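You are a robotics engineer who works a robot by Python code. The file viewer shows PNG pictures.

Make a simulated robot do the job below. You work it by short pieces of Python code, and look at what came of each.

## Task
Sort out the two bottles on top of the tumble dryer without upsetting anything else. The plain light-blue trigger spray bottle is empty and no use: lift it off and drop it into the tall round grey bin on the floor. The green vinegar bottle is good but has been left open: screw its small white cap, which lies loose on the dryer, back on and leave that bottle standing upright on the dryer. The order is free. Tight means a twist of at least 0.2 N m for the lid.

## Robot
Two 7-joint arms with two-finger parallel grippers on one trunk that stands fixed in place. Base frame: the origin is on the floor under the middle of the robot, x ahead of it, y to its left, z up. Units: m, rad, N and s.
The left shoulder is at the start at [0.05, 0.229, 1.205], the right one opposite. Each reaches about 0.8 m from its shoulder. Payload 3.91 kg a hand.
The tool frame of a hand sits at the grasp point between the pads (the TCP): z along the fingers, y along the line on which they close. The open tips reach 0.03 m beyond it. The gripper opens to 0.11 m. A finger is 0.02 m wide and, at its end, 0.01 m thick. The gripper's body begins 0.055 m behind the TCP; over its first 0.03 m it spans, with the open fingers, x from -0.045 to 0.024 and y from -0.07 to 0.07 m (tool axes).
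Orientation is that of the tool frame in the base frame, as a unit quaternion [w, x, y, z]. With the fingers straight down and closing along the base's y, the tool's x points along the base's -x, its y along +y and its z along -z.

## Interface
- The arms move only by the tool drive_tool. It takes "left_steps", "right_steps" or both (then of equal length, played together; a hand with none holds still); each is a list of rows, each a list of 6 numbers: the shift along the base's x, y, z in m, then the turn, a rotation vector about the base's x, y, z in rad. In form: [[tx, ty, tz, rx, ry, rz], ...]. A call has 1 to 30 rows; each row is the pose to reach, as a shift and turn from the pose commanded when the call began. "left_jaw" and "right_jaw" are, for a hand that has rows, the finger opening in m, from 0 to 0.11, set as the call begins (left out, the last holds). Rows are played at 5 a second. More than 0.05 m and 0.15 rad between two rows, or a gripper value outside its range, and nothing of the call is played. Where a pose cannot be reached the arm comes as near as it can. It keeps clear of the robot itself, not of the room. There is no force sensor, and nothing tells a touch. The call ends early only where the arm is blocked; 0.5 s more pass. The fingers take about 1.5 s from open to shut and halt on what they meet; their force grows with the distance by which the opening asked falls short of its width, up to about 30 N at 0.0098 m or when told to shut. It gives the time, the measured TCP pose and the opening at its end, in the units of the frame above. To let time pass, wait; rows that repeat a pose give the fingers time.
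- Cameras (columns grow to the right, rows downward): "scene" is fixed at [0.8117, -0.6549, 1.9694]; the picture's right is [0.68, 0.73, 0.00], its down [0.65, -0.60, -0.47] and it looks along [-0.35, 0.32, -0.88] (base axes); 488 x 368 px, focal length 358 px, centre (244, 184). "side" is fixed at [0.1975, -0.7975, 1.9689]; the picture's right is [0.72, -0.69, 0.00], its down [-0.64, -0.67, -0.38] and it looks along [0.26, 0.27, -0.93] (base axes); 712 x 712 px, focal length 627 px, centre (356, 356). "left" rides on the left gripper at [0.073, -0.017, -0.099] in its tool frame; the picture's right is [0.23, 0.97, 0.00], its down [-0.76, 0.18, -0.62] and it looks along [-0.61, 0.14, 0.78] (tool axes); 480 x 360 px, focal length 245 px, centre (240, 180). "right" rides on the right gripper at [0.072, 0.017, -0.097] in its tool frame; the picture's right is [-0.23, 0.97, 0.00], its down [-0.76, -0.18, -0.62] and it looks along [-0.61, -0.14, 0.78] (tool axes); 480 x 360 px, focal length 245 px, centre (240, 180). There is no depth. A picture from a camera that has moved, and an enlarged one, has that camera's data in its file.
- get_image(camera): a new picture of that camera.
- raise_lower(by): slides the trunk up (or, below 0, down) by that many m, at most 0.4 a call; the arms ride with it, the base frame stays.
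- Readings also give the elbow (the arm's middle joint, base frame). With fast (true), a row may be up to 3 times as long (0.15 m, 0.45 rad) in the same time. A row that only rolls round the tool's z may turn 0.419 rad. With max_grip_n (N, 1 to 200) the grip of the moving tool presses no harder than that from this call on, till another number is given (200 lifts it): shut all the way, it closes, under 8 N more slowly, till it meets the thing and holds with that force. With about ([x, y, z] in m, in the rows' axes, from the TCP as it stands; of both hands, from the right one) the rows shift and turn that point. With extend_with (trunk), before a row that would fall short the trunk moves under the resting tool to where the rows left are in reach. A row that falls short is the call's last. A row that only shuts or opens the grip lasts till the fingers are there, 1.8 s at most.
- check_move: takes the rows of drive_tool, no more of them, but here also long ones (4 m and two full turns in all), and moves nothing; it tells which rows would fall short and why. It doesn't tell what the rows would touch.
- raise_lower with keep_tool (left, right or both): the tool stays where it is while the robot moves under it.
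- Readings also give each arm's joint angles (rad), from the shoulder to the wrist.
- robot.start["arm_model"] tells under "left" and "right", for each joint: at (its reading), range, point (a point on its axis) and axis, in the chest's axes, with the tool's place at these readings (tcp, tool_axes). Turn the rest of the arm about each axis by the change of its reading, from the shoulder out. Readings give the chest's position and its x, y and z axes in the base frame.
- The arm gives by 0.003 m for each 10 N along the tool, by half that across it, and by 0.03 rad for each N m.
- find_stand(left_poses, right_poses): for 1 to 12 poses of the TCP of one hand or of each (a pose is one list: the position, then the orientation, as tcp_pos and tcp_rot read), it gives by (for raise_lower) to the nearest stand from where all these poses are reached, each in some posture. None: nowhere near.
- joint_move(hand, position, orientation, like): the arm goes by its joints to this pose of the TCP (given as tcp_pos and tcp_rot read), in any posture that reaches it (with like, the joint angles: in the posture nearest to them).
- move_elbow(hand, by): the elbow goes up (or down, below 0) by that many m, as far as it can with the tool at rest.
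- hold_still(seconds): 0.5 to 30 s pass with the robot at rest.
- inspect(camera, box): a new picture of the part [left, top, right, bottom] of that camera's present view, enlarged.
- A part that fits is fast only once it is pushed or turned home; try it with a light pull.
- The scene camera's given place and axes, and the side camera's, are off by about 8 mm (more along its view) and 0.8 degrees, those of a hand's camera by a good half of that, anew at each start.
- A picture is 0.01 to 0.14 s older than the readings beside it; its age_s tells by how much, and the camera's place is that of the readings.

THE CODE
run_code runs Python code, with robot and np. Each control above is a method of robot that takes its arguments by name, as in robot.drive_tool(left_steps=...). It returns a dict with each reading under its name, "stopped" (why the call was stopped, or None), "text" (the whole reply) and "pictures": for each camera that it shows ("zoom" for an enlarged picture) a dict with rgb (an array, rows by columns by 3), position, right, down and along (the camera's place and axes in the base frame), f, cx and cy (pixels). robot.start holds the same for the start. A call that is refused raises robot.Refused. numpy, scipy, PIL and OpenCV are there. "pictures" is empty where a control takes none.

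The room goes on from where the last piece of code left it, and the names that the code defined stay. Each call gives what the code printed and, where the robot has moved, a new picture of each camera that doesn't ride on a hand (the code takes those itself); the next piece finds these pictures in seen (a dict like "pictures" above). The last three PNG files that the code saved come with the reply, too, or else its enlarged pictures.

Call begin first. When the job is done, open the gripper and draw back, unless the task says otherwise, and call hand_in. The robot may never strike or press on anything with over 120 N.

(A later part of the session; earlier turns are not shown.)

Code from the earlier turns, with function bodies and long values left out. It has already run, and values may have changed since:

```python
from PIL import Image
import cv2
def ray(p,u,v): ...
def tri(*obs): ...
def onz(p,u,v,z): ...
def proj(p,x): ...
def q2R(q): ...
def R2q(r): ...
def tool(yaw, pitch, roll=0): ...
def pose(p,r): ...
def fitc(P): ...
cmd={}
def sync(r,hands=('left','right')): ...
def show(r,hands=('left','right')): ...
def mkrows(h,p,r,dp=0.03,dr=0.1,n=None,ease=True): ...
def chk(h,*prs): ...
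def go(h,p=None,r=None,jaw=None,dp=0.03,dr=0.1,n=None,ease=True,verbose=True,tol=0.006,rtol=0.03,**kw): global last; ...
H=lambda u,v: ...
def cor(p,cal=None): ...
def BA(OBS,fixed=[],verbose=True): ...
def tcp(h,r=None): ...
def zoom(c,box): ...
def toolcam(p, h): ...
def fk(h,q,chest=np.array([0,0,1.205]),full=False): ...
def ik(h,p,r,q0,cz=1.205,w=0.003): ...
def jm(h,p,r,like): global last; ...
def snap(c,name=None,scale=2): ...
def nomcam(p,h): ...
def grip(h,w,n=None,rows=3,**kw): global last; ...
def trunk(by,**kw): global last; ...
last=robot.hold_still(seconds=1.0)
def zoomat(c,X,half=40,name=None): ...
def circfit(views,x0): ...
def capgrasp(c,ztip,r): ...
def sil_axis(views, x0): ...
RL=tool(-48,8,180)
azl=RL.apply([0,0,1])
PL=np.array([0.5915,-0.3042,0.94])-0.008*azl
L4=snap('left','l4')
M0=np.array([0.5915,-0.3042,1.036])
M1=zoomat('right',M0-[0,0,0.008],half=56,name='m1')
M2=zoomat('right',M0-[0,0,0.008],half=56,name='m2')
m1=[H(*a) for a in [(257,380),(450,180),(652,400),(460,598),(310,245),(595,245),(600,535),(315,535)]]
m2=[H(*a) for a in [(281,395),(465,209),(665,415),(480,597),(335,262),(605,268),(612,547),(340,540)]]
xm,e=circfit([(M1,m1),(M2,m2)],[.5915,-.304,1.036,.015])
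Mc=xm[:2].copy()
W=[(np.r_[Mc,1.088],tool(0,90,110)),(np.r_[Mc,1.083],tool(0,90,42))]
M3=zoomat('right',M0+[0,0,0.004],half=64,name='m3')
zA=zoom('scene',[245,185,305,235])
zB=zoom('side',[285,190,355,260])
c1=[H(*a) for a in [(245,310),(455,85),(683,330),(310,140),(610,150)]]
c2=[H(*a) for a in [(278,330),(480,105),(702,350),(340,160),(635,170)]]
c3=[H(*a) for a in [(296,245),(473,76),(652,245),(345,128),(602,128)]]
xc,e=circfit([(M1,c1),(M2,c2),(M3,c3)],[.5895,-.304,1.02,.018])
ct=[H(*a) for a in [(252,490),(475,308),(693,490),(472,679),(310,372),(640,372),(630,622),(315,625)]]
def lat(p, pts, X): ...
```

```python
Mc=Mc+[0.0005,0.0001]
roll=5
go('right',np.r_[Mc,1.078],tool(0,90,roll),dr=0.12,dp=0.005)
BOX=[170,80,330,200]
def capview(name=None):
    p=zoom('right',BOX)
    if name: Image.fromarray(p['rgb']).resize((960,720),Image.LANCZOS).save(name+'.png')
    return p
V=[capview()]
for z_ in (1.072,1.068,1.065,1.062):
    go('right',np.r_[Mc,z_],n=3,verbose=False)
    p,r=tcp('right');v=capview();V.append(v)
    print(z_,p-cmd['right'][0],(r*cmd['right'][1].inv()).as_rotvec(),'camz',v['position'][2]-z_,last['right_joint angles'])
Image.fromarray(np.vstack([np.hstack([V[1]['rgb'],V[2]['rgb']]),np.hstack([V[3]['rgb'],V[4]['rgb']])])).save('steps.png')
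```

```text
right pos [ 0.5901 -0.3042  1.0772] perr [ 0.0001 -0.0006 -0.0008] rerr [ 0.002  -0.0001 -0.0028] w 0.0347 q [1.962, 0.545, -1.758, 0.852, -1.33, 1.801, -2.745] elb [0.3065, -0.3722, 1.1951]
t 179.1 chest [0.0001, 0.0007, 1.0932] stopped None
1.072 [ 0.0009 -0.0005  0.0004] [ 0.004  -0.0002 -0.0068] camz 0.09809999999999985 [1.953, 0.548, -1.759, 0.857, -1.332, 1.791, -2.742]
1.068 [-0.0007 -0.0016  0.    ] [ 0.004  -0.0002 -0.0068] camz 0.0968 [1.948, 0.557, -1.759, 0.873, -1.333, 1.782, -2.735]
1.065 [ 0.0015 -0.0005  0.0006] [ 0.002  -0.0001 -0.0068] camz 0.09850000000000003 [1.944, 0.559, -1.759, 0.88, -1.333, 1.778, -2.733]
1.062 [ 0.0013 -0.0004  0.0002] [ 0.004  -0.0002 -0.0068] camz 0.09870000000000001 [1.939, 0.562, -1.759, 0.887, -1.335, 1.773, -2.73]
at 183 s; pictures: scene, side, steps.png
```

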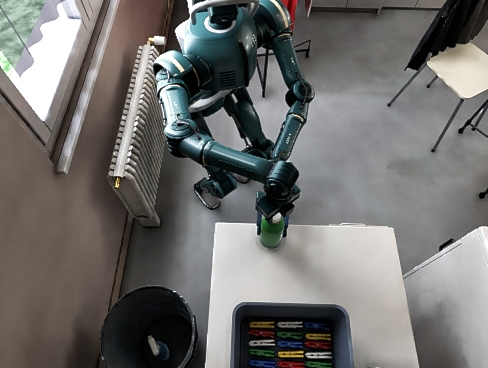

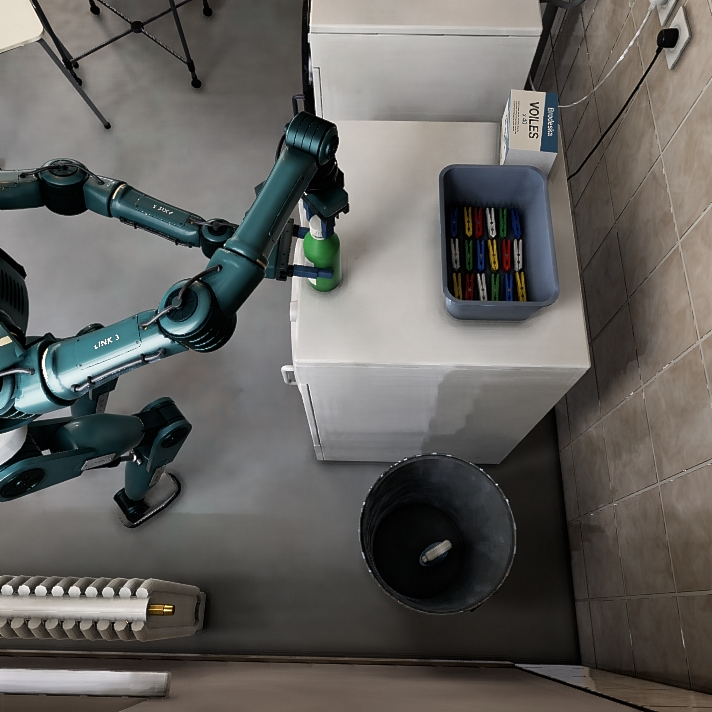

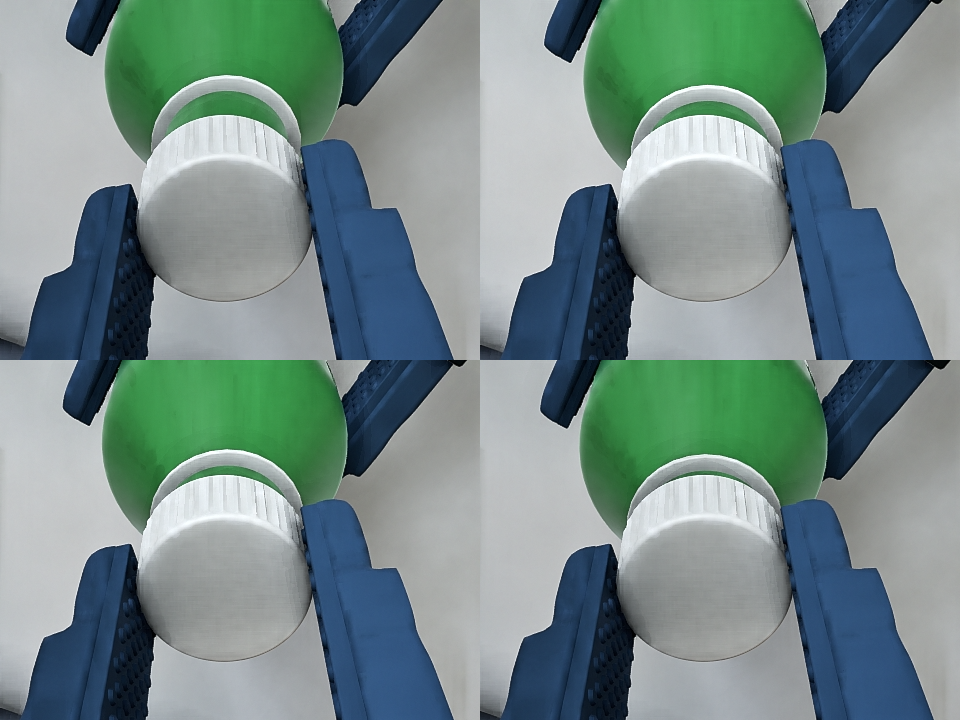

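```python
def edges(p):
    a=p['rgb'][:,215:237].astype(float).mean(1)
    w=a[:,2]  # blue channel: white vs green
    g=np.gradient(w)
    i=40+np.argmax(g[40:112]);ii=np.arange(i-2,i+3);y=(ii*g[ii]).sum()/g[ii].sum()
    return round(float(y),2)
print([edges(v) for v in V])
for z_ in (1.0605,1.059,1.0575):
    go('right',np.r_[Mc,z_],n=3,verbose=False)
    p,r=tcp('right');v=capview();V.append(v)
    print(z_,edges(v),p-cmd['right'][0],(r*cmd['right'][1].inv()).as_rotvec(),last['right_joint angles'])
Image.fromarray(np.vstack([np.hstack([V[-4]['rgb'],V[-3]['rgb']]),np.hstack([V[-2]['rgb'],V[-1]['rgb']])])).save('steps.png')
zB=zoom('side',[295,200,345,250]);Image.fromarray(zB['rgb']).save('zb.png')
```

```text
[70.79, 75.06, 84.75, 89.3, 94.13]
1.0605 98.03 [-0.0004 -0.0004  0.0008] [ 0.004  -0.0002 -0.0068] [1.937, 0.565, -1.759, 0.892, -1.335, 1.77, -2.726]
1.059 98.03 [-0.0006 -0.      0.0023] [ 0.0019 -0.0021 -0.0068] [1.937, 0.565, -1.759, 0.895, -1.337, 1.768, -2.724]
1.0575 98.03 [-0.0007  0.0001  0.0038] [ 0.0017 -0.0061 -0.0068] [1.937, 0.565, -1.759, 0.895, -1.337, 1.768, -2.724]
at 185 s; pictures: scene, side, steps.png, zb.png
```

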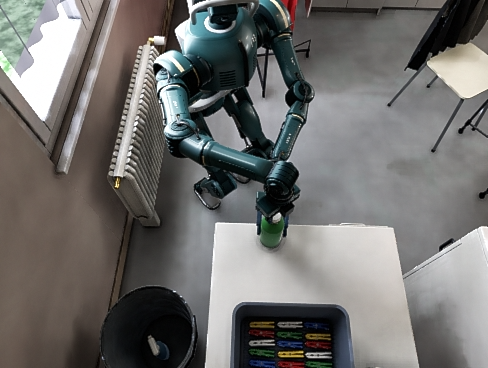

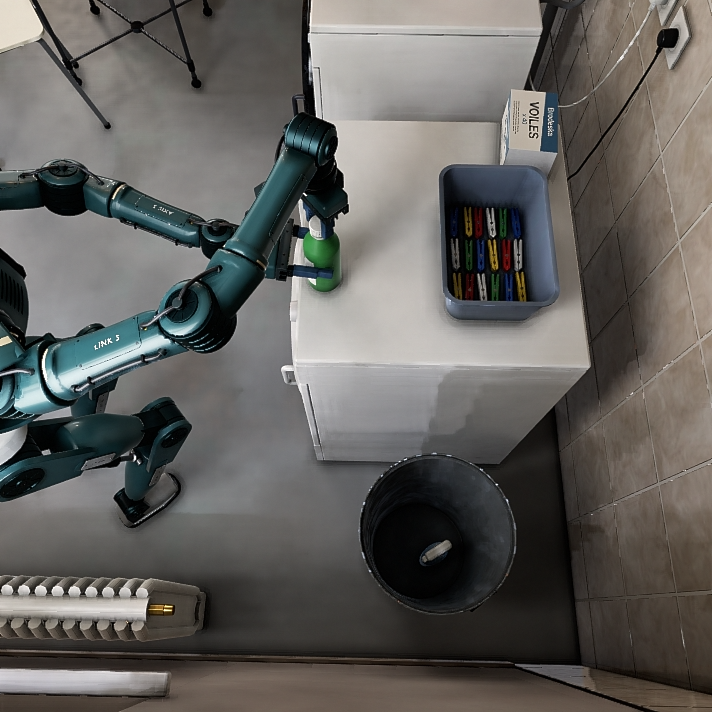

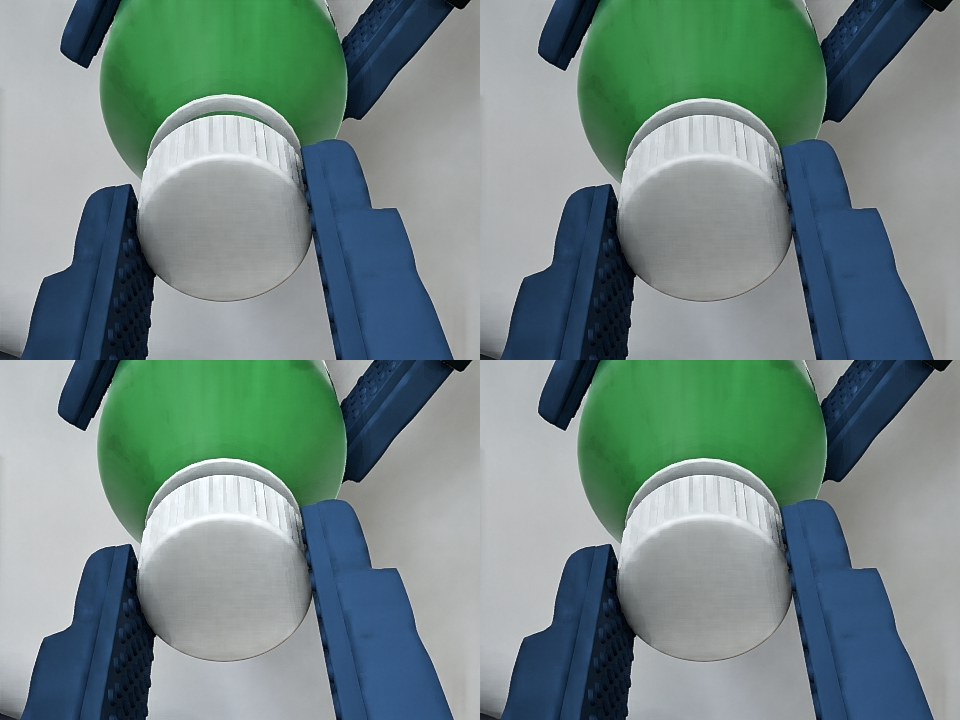

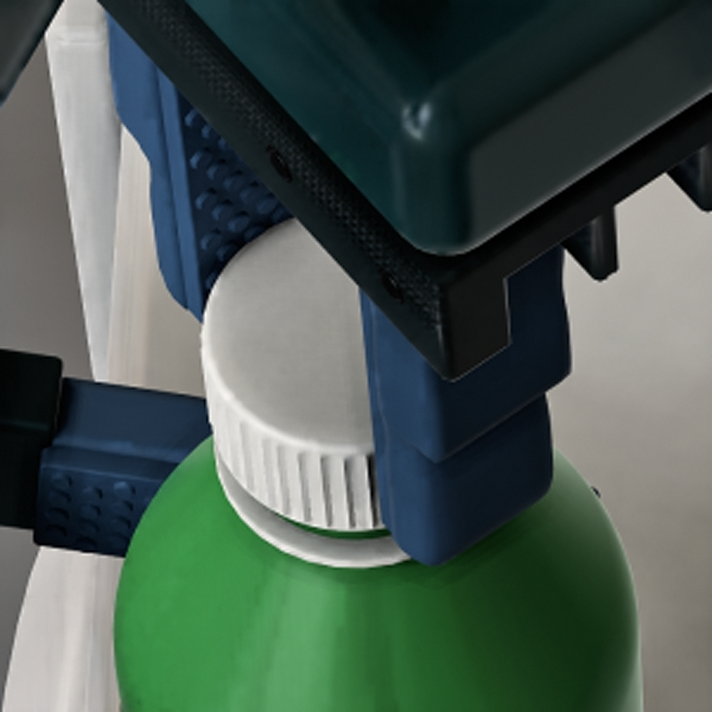

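```python
def ribs(p): 
    a=p['rgb'][125:148,180:270].astype(float).mean((0,2));return a-cv2.GaussianBlur(a[None],(0,0),5)[0]
def ribshift(p,q):
    a,b=ribs(p),ribs(q);cs=[np.corrcoef(a[12:-12],b[12+k:len(b)-12+k])[0,1] for k in range(-6,7)]
    return int(np.argmax(cs))-6,round(max(cs),2)
T=[capview()];zc_=1.0585;log=[]
go('right',np.r_[Mc,zc_],n=2,verbose=False)
def turn(d,dz,dr=0.1):
    global roll,zc_
    roll+=d;zc_-=dz
    go('right',np.r_[Mc,zc_],tool(0,90,roll),dr=dr,ease=False,verbose=False,tol=0.008,rtol=0.06)
    p,r=tcp('right');v=capview();T.append(v);pl,rl=tcp('left')
    print(roll,'z',round(p[2],4),'perr',p-cmd['right'][0],'rerr',(r*cmd['right'][1].inv()).as_rotvec(),'w',last['right_grip_width'],'j7',last['right_joint angles'][6],'edge',edges(v),'rib',ribshift(T[-2],v),'L',pl,(rl*cmd['left'][1].inv()).as_rotvec())
for i in range(4): turn(30,0.0003)
def sheet(L,name='steps'):
    L=[p['rgb'] for p in L]
    if len(L)%2:L.append(L[-1]*0)
    Image.fromarray(np.vstack([np.hstack(L[i:i+2]) for i in range(0,len(L),2)])).save(name+'.png')
sheet(T[-4:])
zB=zoom('side',[295,200,345,250]);Image.fromarray(zB['rgb']).save('zb.png')
```

```text
35 z 1.0609 perr [-0.0007 -0.      0.0027] rerr [-0.0094 -0.0033 -0.0029] w 0.0347 j7 -2.208 edge 98.49 rib (0, np.float64(0.81)) L [ 0.5858 -0.299   0.9407] [-0.0023 -0.0005 -0.0051]
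65 z 1.0614 perr [0.0001 0.0001 0.0035] rerr [-0.0078  0.0026 -0.0016] w 0.0347 j7 -1.689 edge 99.21 rib (0, np.float64(0.82)) L [ 0.586  -0.2988  0.9407] [-0.0023 -0.0005 -0.0051]
95 z 1.061 perr [ 0.0002 -0.0003  0.0034] rerr [-0.001   0.0099 -0.0047] w 0.0347 j7 -1.171 edge 99.16 rib (0, np.float64(0.88)) L [ 0.5862 -0.2989  0.9408] [ 0.0002  0.0015 -0.0038]
125 z 1.0611 perr [-0.0005  0.0013  0.0038] rerr [-0.001   0.0062 -0.004 ] w 0.0347 j7 -0.649 edge 99.79 rib (0, np.float64(0.82)) L [ 0.5861 -0.2987  0.9407] [-0.0035  0.     -0.0037]
at 192 s; pictures: scene, side, steps.png, zb.png
```

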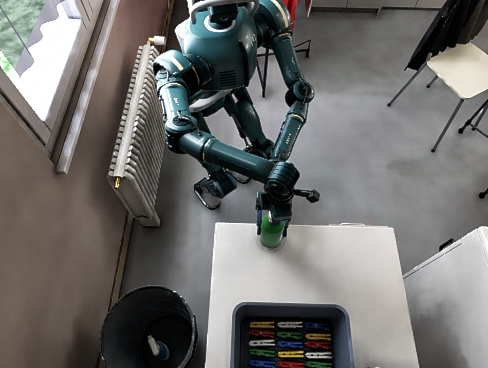

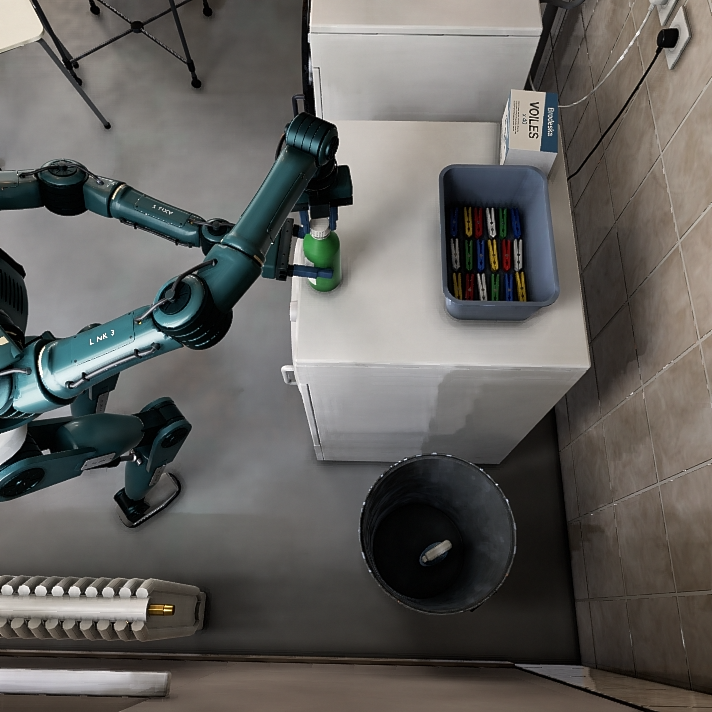

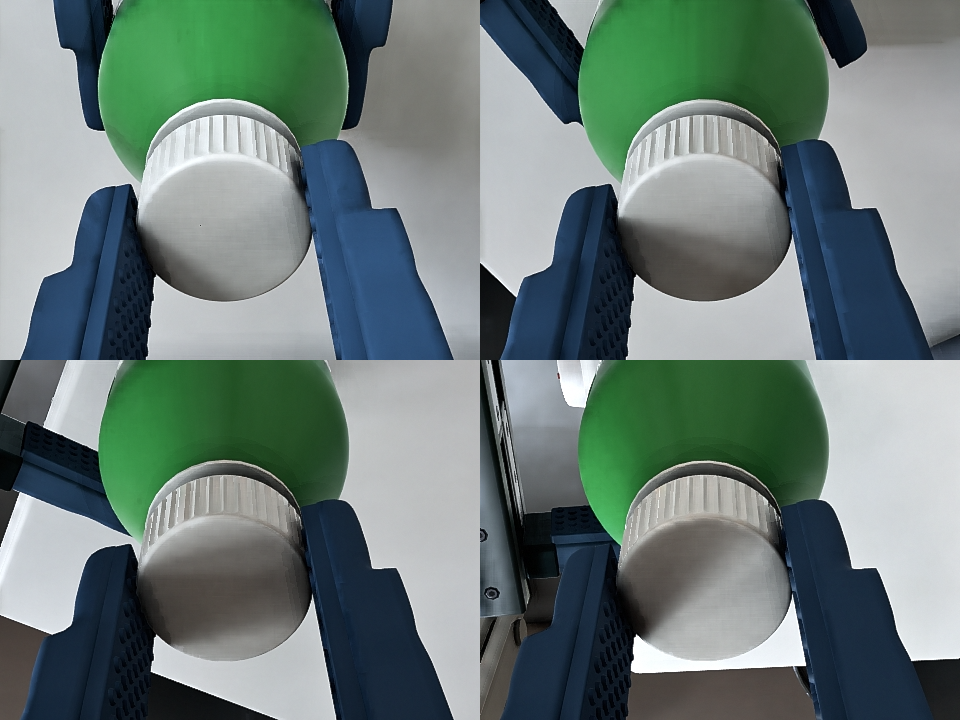

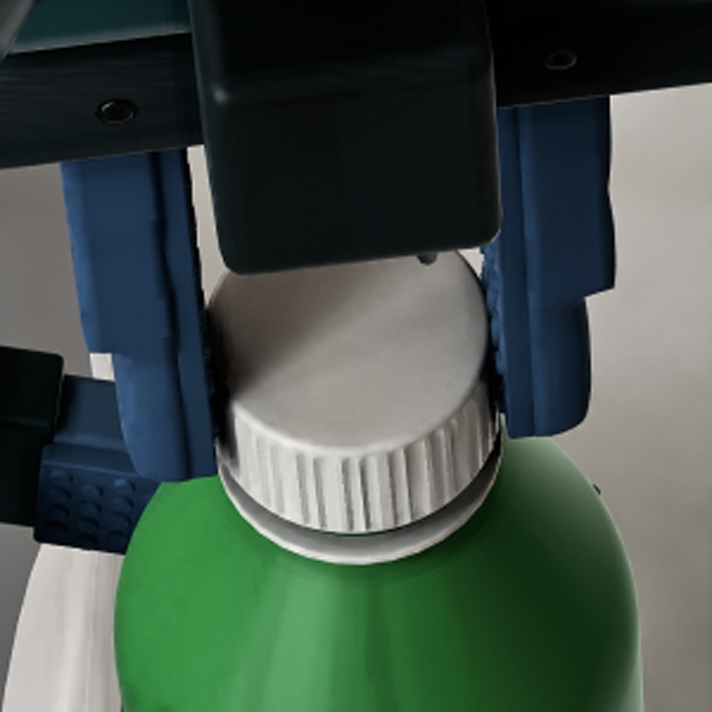

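```python
turn(30,0.0)
for i in range(3): turn(30,0.0002)
turn(20,0.0001);turn(15,0.0001)
sheet(T[-6:])
zB=zoom('side',[295,200,345,250]);Image.fromarray(zB['rgb']).save('zb.png')
```

```text
155 z 1.0607 perr [-0.0004  0.0012  0.0034] rerr [ 0.0035  0.0028 -0.0031] w 0.0347 j7 -0.129 edge 100.01 rib (0, np.float64(0.86)) L [ 0.5862 -0.2989  0.9407] [ 0.      0.0015 -0.0064]
185 z 1.0596 perr [0.     0.0012 0.0025] rerr [ 0.004  -0.0002 -0.0008] w 0.0347 j7 0.38 edge 99.88 rib (0, np.float64(0.83)) L [ 0.5863 -0.2988  0.9408] [ 0.0012  0.0041 -0.0063]
215 z 1.0593 perr [0.0003 0.001  0.0024] rerr [0.0063 0.0001 0.0015] w 0.0347 j7 0.897 edge 102.02 rib (0, np.float64(0.93)) L [ 0.5864 -0.2991  0.9408] [ 0.0014  0.004  -0.0037]
245 z 1.0579 perr [-0.0008 -0.0004  0.0012] rerr [ 0.0029 -0.0066 -0.0016] w 0.0347 j7 1.426 edge 102.71 rib (0, np.float64(0.75)) L [ 0.5862 -0.299   0.9408] [-0.0004  0.0001 -0.0033]
265 z 1.0577 perr [-0.0004 -0.0004  0.0011] rerr [-0.0011 -0.0071  0.0033] w 0.0347 j7 1.765 edge 103.79 rib (0, np.float64(0.46)) L [ 0.5863 -0.299   0.9408] [ 0.0011  0.0013 -0.0115]
280 z 1.0572 perr [-0.001  -0.      0.0007] rerr [ 0.0056 -0.0005  0.0104] w 0.0346 j7 2.011 edge 107.25 rib (-4, np.float64(0.83)) L [ 0.5862 -0.299   0.9408] [ 0.0021  0.0011 -0.0192]
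at 201 s; pictures: scene, side, steps.png, zb.png
```

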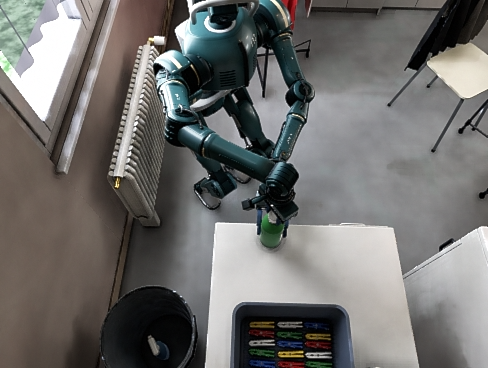

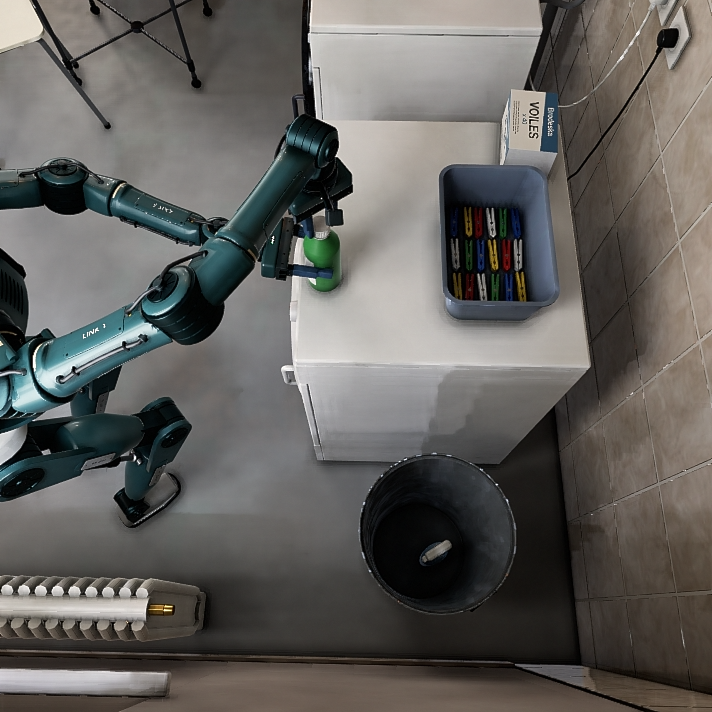

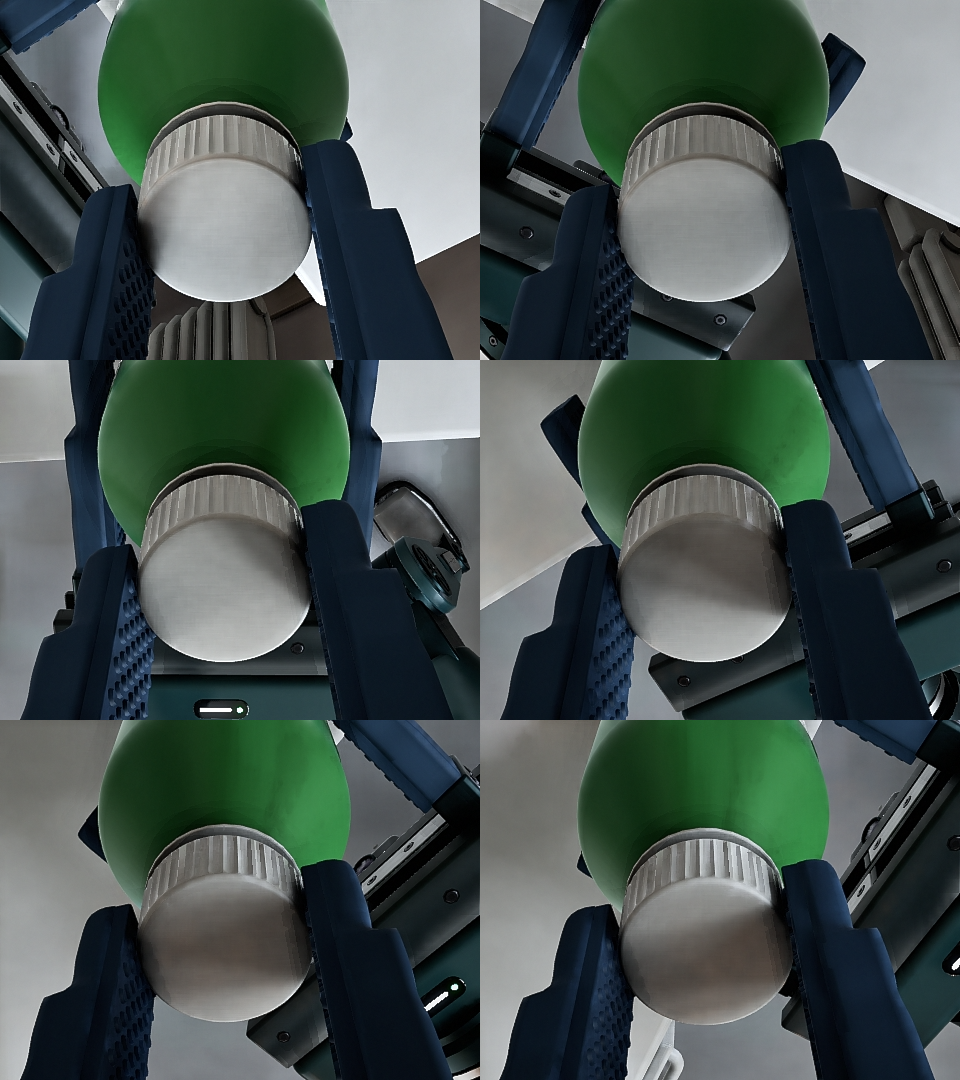

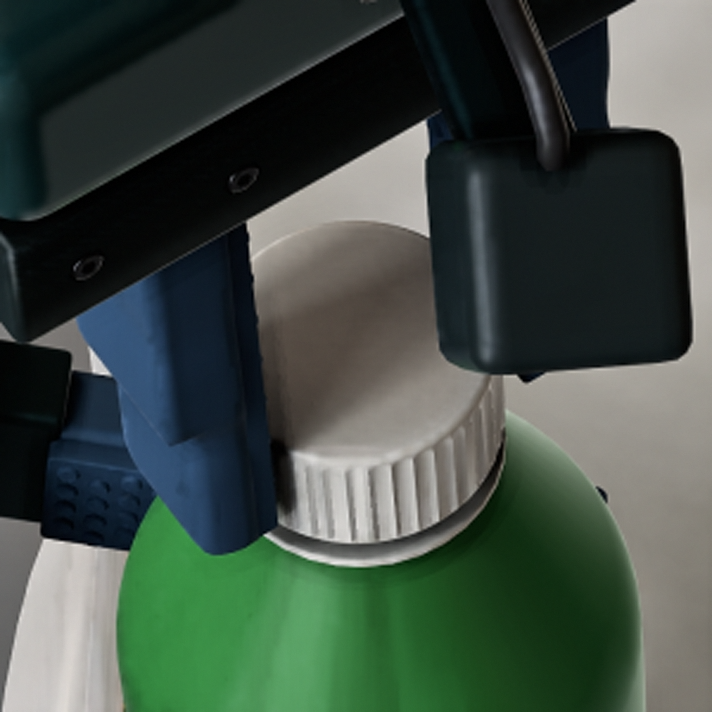

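```python
La=snap('left','la');zB0=zB
turn(8,0.0,dr=0.05)
zB1=zoom('side',[295,200,345,250]);Lb=snap('left','lb')
# unload the twist without turning the cap back
turn(-0.7,0.0,dr=0.05)
zB2=zoom('side',[295,200,345,250])
turn(0,-0.003)
zB3=zoom('side',[295,200,345,250])
turn(0,0.003)
Image.fromarray(np.vstack([np.hstack([a['rgb'][300:620,180:580] for a in (zB0,zB1)]),np.hstack([a['rgb'][300:620,180:580] for a in (zB2,zB3)])])).save('zb.png')
Image.fromarray(np.hstack([L4['rgb'],Lb['rgb']])).save('lb.png')
```

```text
288 z 1.0575 perr [-0.0013 -0.0005  0.001 ] rerr [ 0.0051 -0.0037  0.0088] w 0.0349 j7 2.149 edge 72.97 rib (3, np.float64(0.81)) L [ 0.5863 -0.2987  0.9407] [-0.001   0.0008 -0.0159]
287.3 z 1.0575 perr [-0.0011 -0.0005  0.001 ] rerr [ 0.0056 -0.0009  0.0009] w 0.0347 j7 2.143 edge 97.57 rib (-1, np.float64(0.96)) L [ 0.5864 -0.2987  0.9407] [-0.0016  0.0025 -0.0139]
287.3 z 1.0587 perr [ 0.0011 -0.0008 -0.0008] rerr [0.0048 0.0036 0.0037] w 0.0347 j7 2.142 edge 44.75 rib (0, np.float64(1.0)) L [ 0.5866 -0.2987  0.9408] [-0.0003  0.005  -0.0112]
287.3 z 1.0583 perr [-0.0002 -0.0005  0.0018] rerr [ 0.0008 -0.0044  0.0037] w 0.0347 j7 2.147 edge 82.0 rib (0, np.float64(1.0)) L [ 0.5864 -0.2985  0.9408] [-0.0021  0.001  -0.0108]
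at 203 s; pictures: scene, side, la.png, zb.png, lb.png
```

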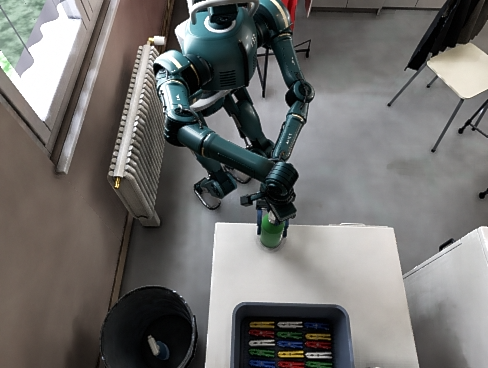

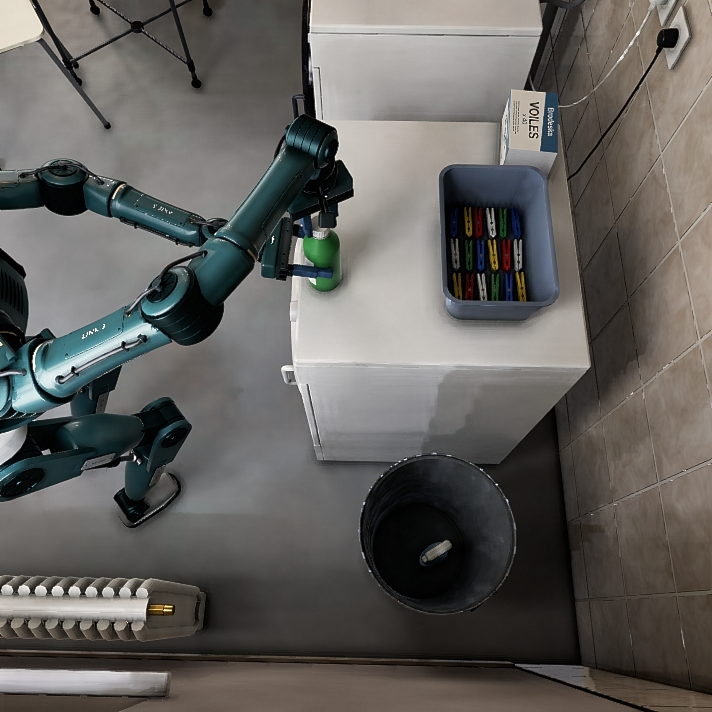

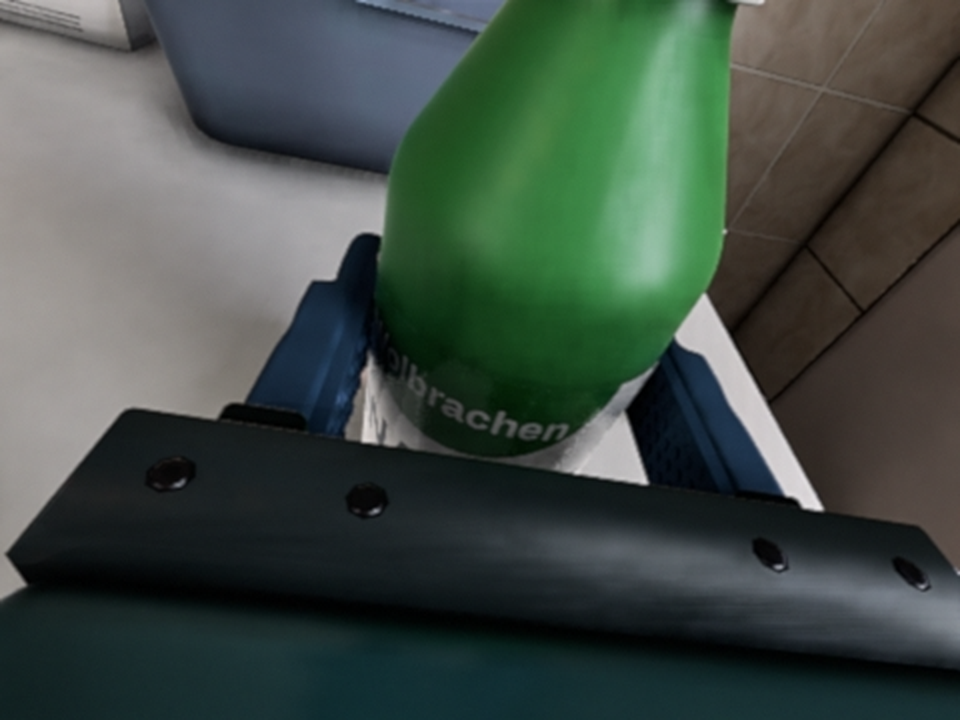

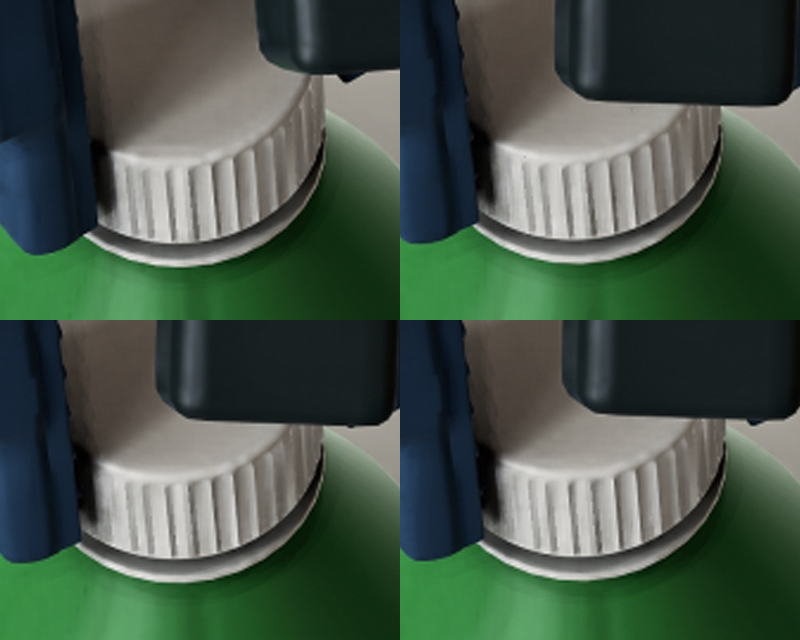

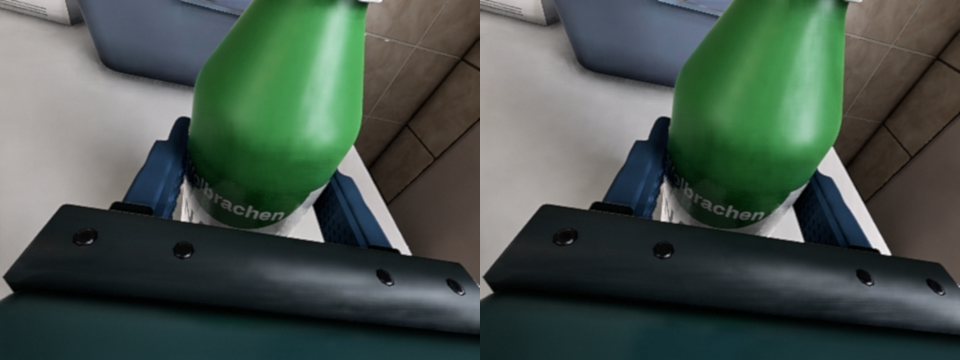

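```python
turn(0,-0.001)
grip('left',0.075,rows=3)
grip('left',0.11,rows=5)
go('left',PL-0.13*azl,RL,dp=0.015)
show(last,('right',))
L5=snap('left','l5')
Rr=cmd['right'][1];zr=cmd['right'][0][2]
for tx in (0.605,0.612):
    chk('right',(np.r_[Mc,zr+0.008],Rr),([tx,-0.350,zr+0.008],Rr),([tx,-0.350,zr],Rr),([tx,-0.350,zr+0.025],Rr))
```

```text
287.3 z 1.0583 perr [ 0.0003 -0.0003  0.0008] rerr [ 0.0028 -0.0004  0.0026] w 0.0347 j7 2.143 edge 98.02 rib (0, np.float64(1.0)) L [ 0.5866 -0.2984  0.9408] [-0.0046  0.0022 -0.0106]
left pos [ 0.5863 -0.2987  0.9408] perr [ 0.0001 -0.0004 -0.0003] rerr [-0.0049  0.0006 -0.0049] w 0.0751 q [1.236, -0.346, -1.501, 0.791, -0.18, -0.304, -1.705] elb [0.3187, 0.1027, 1.0025]
t 204.3 chest [0.0005, -0.0004, 1.0927] stopped None
left pos [ 0.5863 -0.2987  0.9408] perr [ 0.0001 -0.0004 -0.0003] rerr [-0.0023  0.0023  0.0001] w 0.1101 q [1.237, -0.346, -1.501, 0.791, -0.18, -0.304, -1.705] elb [0.3187, 0.1027, 1.0025]
t 206.1 chest [0.0005, -0.0004, 1.0927] stopped None
left pos [ 0.4987 -0.2021  0.9583] perr [-0.0014  0.0005 -0.0009] rerr [-0.0023  0.0023  0.0001] w 0.1101 q [1.229, 0.089, -1.552, 1.623, -0.117, -0.702, -1.742] elb [0.343, 0.2359, 0.9901]
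t 209.2 chest [0.0005, -0.0004, 1.0927] stopped None
right pos [ 0.5903 -0.3039  1.0583] perr [ 0.0003 -0.0003  0.0008] rerr [ 0.0028 -0.0004 -0.0046] w 0.0347 q [2.077, 0.52, -2.121, 0.899, -1.061, 1.635, 2.15] elb [0.297, -0.3659, 1.2163]
t 209.2 chest [0.0005, -0.0004, 1.0927] stopped None
every row is in reach
every row is in reach
at 209 s; pictures: scene, side, l5.png
```

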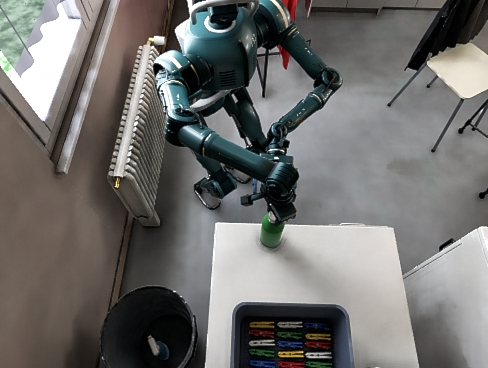

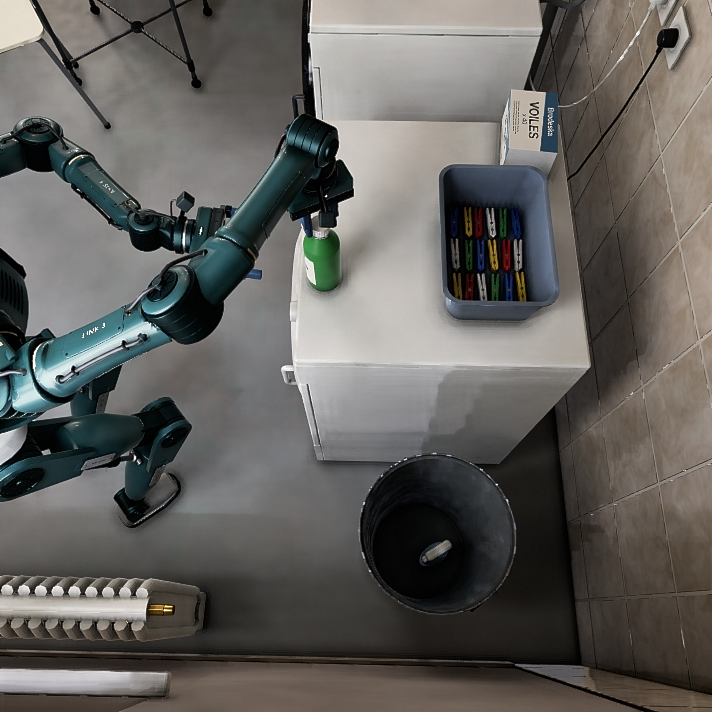

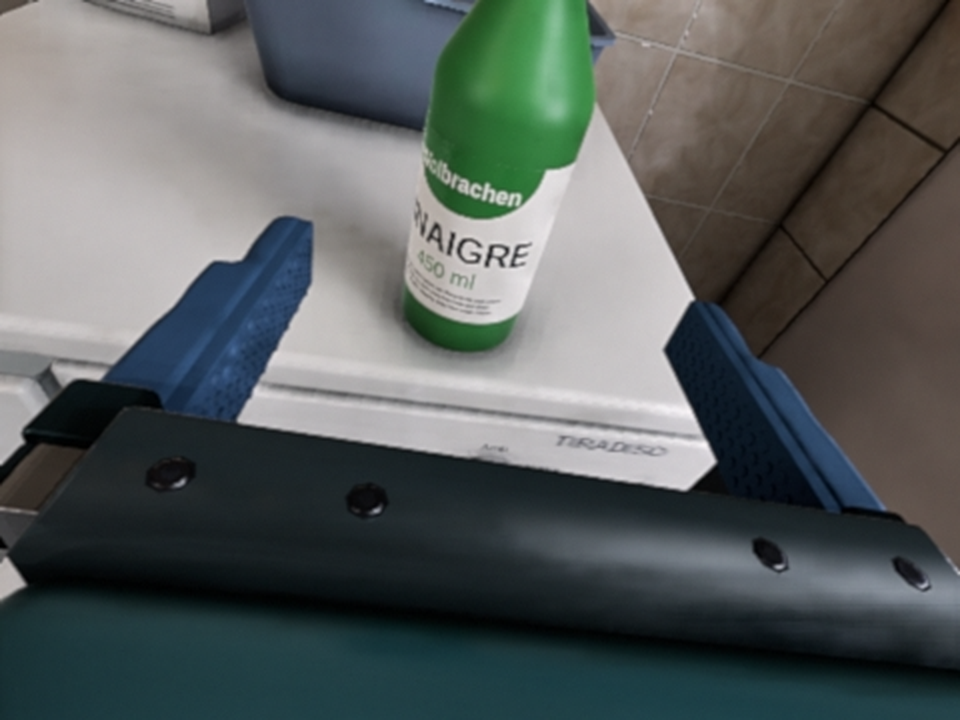

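```python
v0=capview()
go('right',np.r_[Mc,zr+0.008],dp=0.003)
v1=capview();L6=snap('left','l6')
sheet([v0,v1]);Image.fromarray(np.hstack([L5['rgb'],L6['rgb']])).save('l6.png')
```

```text
right pos [ 0.5915 -0.3044  1.0659] perr [ 0.0015 -0.0008  0.0004] rerr [ 0.0016  0.0012 -0.0046] w 0.0347 q [2.084, 0.513, -2.117, 0.881, -1.058, 1.653, 2.143] elb [0.2969, -0.3652, 1.2197]
t 210.6 chest [0.0008, -0.0005, 1.0927] stopped None
at 211 s; pictures: scene, side, steps.png, l6.png
```

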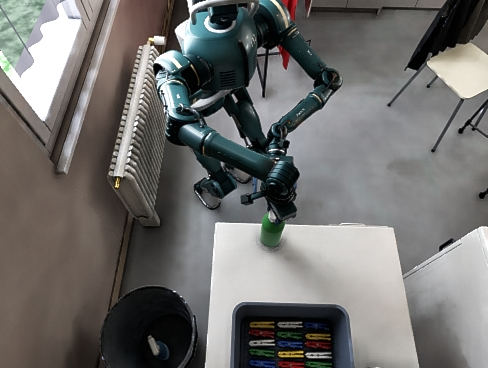

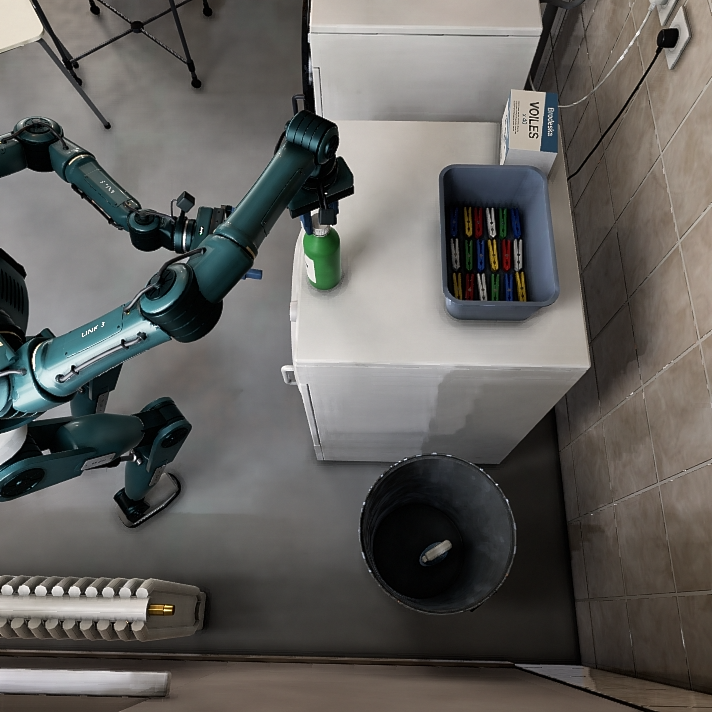

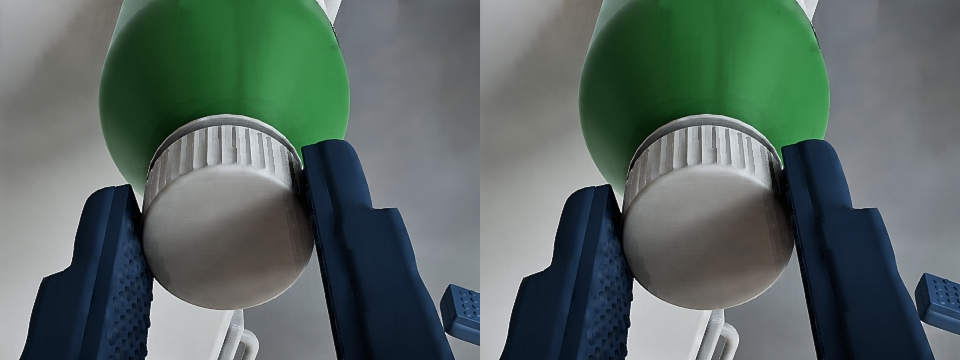

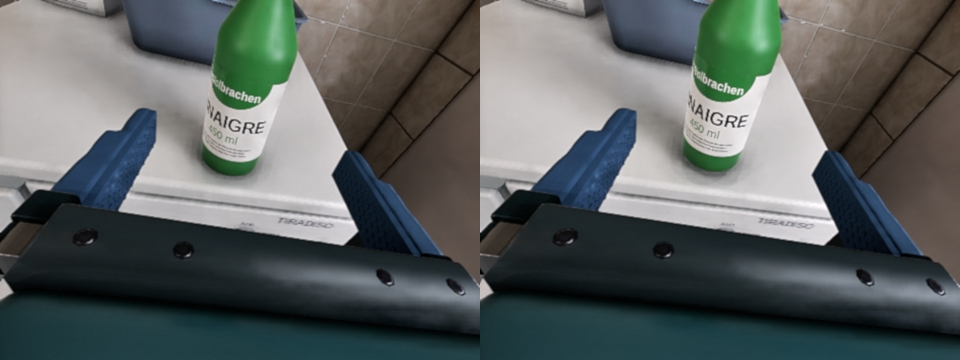

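```python
Tf=np.array([0.611,-0.350])
go('right',np.r_[Tf,zr+0.008],dp=0.006)
go('right',np.r_[Tf,zr-0.0005],dp=0.003)
v2=capview();L7=snap('left','l7')
grip('right',0.041,rows=3)
v3=capview()
grip('right',0.07,rows=4)
v4=capview();sheet([v1,v2,v3,v4])
chk('right',(np.r_[Tf,zr+0.025],Rr),([0.58,-0.345,zr+0.05],Rr),([0.46,-0.36,zr+0.10],Rr))
```

```text
right pos [ 0.6115 -0.351   1.0651] perr [ 0.0005 -0.001  -0.0004] rerr [ 0.0016  0.0012 -0.0046] w 0.0347 q [1.998, 0.449, -2.115, 0.569, -1.075, 1.716, 1.929] elb [0.3174, -0.3477, 1.2021]
t 213.6 chest [0.0008, -0.0006, 1.0927] stopped None
right pos [ 0.6119 -0.3503  1.0577] perr [ 0.0009 -0.0003  0.0007] rerr [ 0.0028 -0.0004 -0.0046] w 0.0347 q [1.993, 0.459, -2.115, 0.592, -1.077, 1.698, 1.939] elb [0.3145, -0.3515, 1.1991]
t 214.8 chest [0.0007, -0.0005, 1.0927] stopped None
right pos [ 0.6116 -0.3507  1.0579] perr [ 0.0006 -0.0007  0.0009] rerr [ 0.0028 -0.0004 -0.0046] w 0.041 q [1.995, 0.464, -2.115, 0.6, -1.079, 1.696, 1.943] elb [0.3127, -0.3501, 1.201]
t 215.7 chest [0.0005, -0.0004, 1.0927] stopped None
right pos [ 0.6116 -0.3508  1.0578] perr [ 0.0006 -0.0008  0.0008] rerr [ 0.0028 -0.0004 -0.0046] w 0.0698 q [1.995, 0.464, -2.115, 0.602, -1.079, 1.696, 1.943] elb [0.3127, -0.3501, 1.201]
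t 217.1 chest [0.0005, -0.0004, 1.0927] stopped None
every row is in reach
at 217 s; pictures: scene, side, l7.png, steps.png
```

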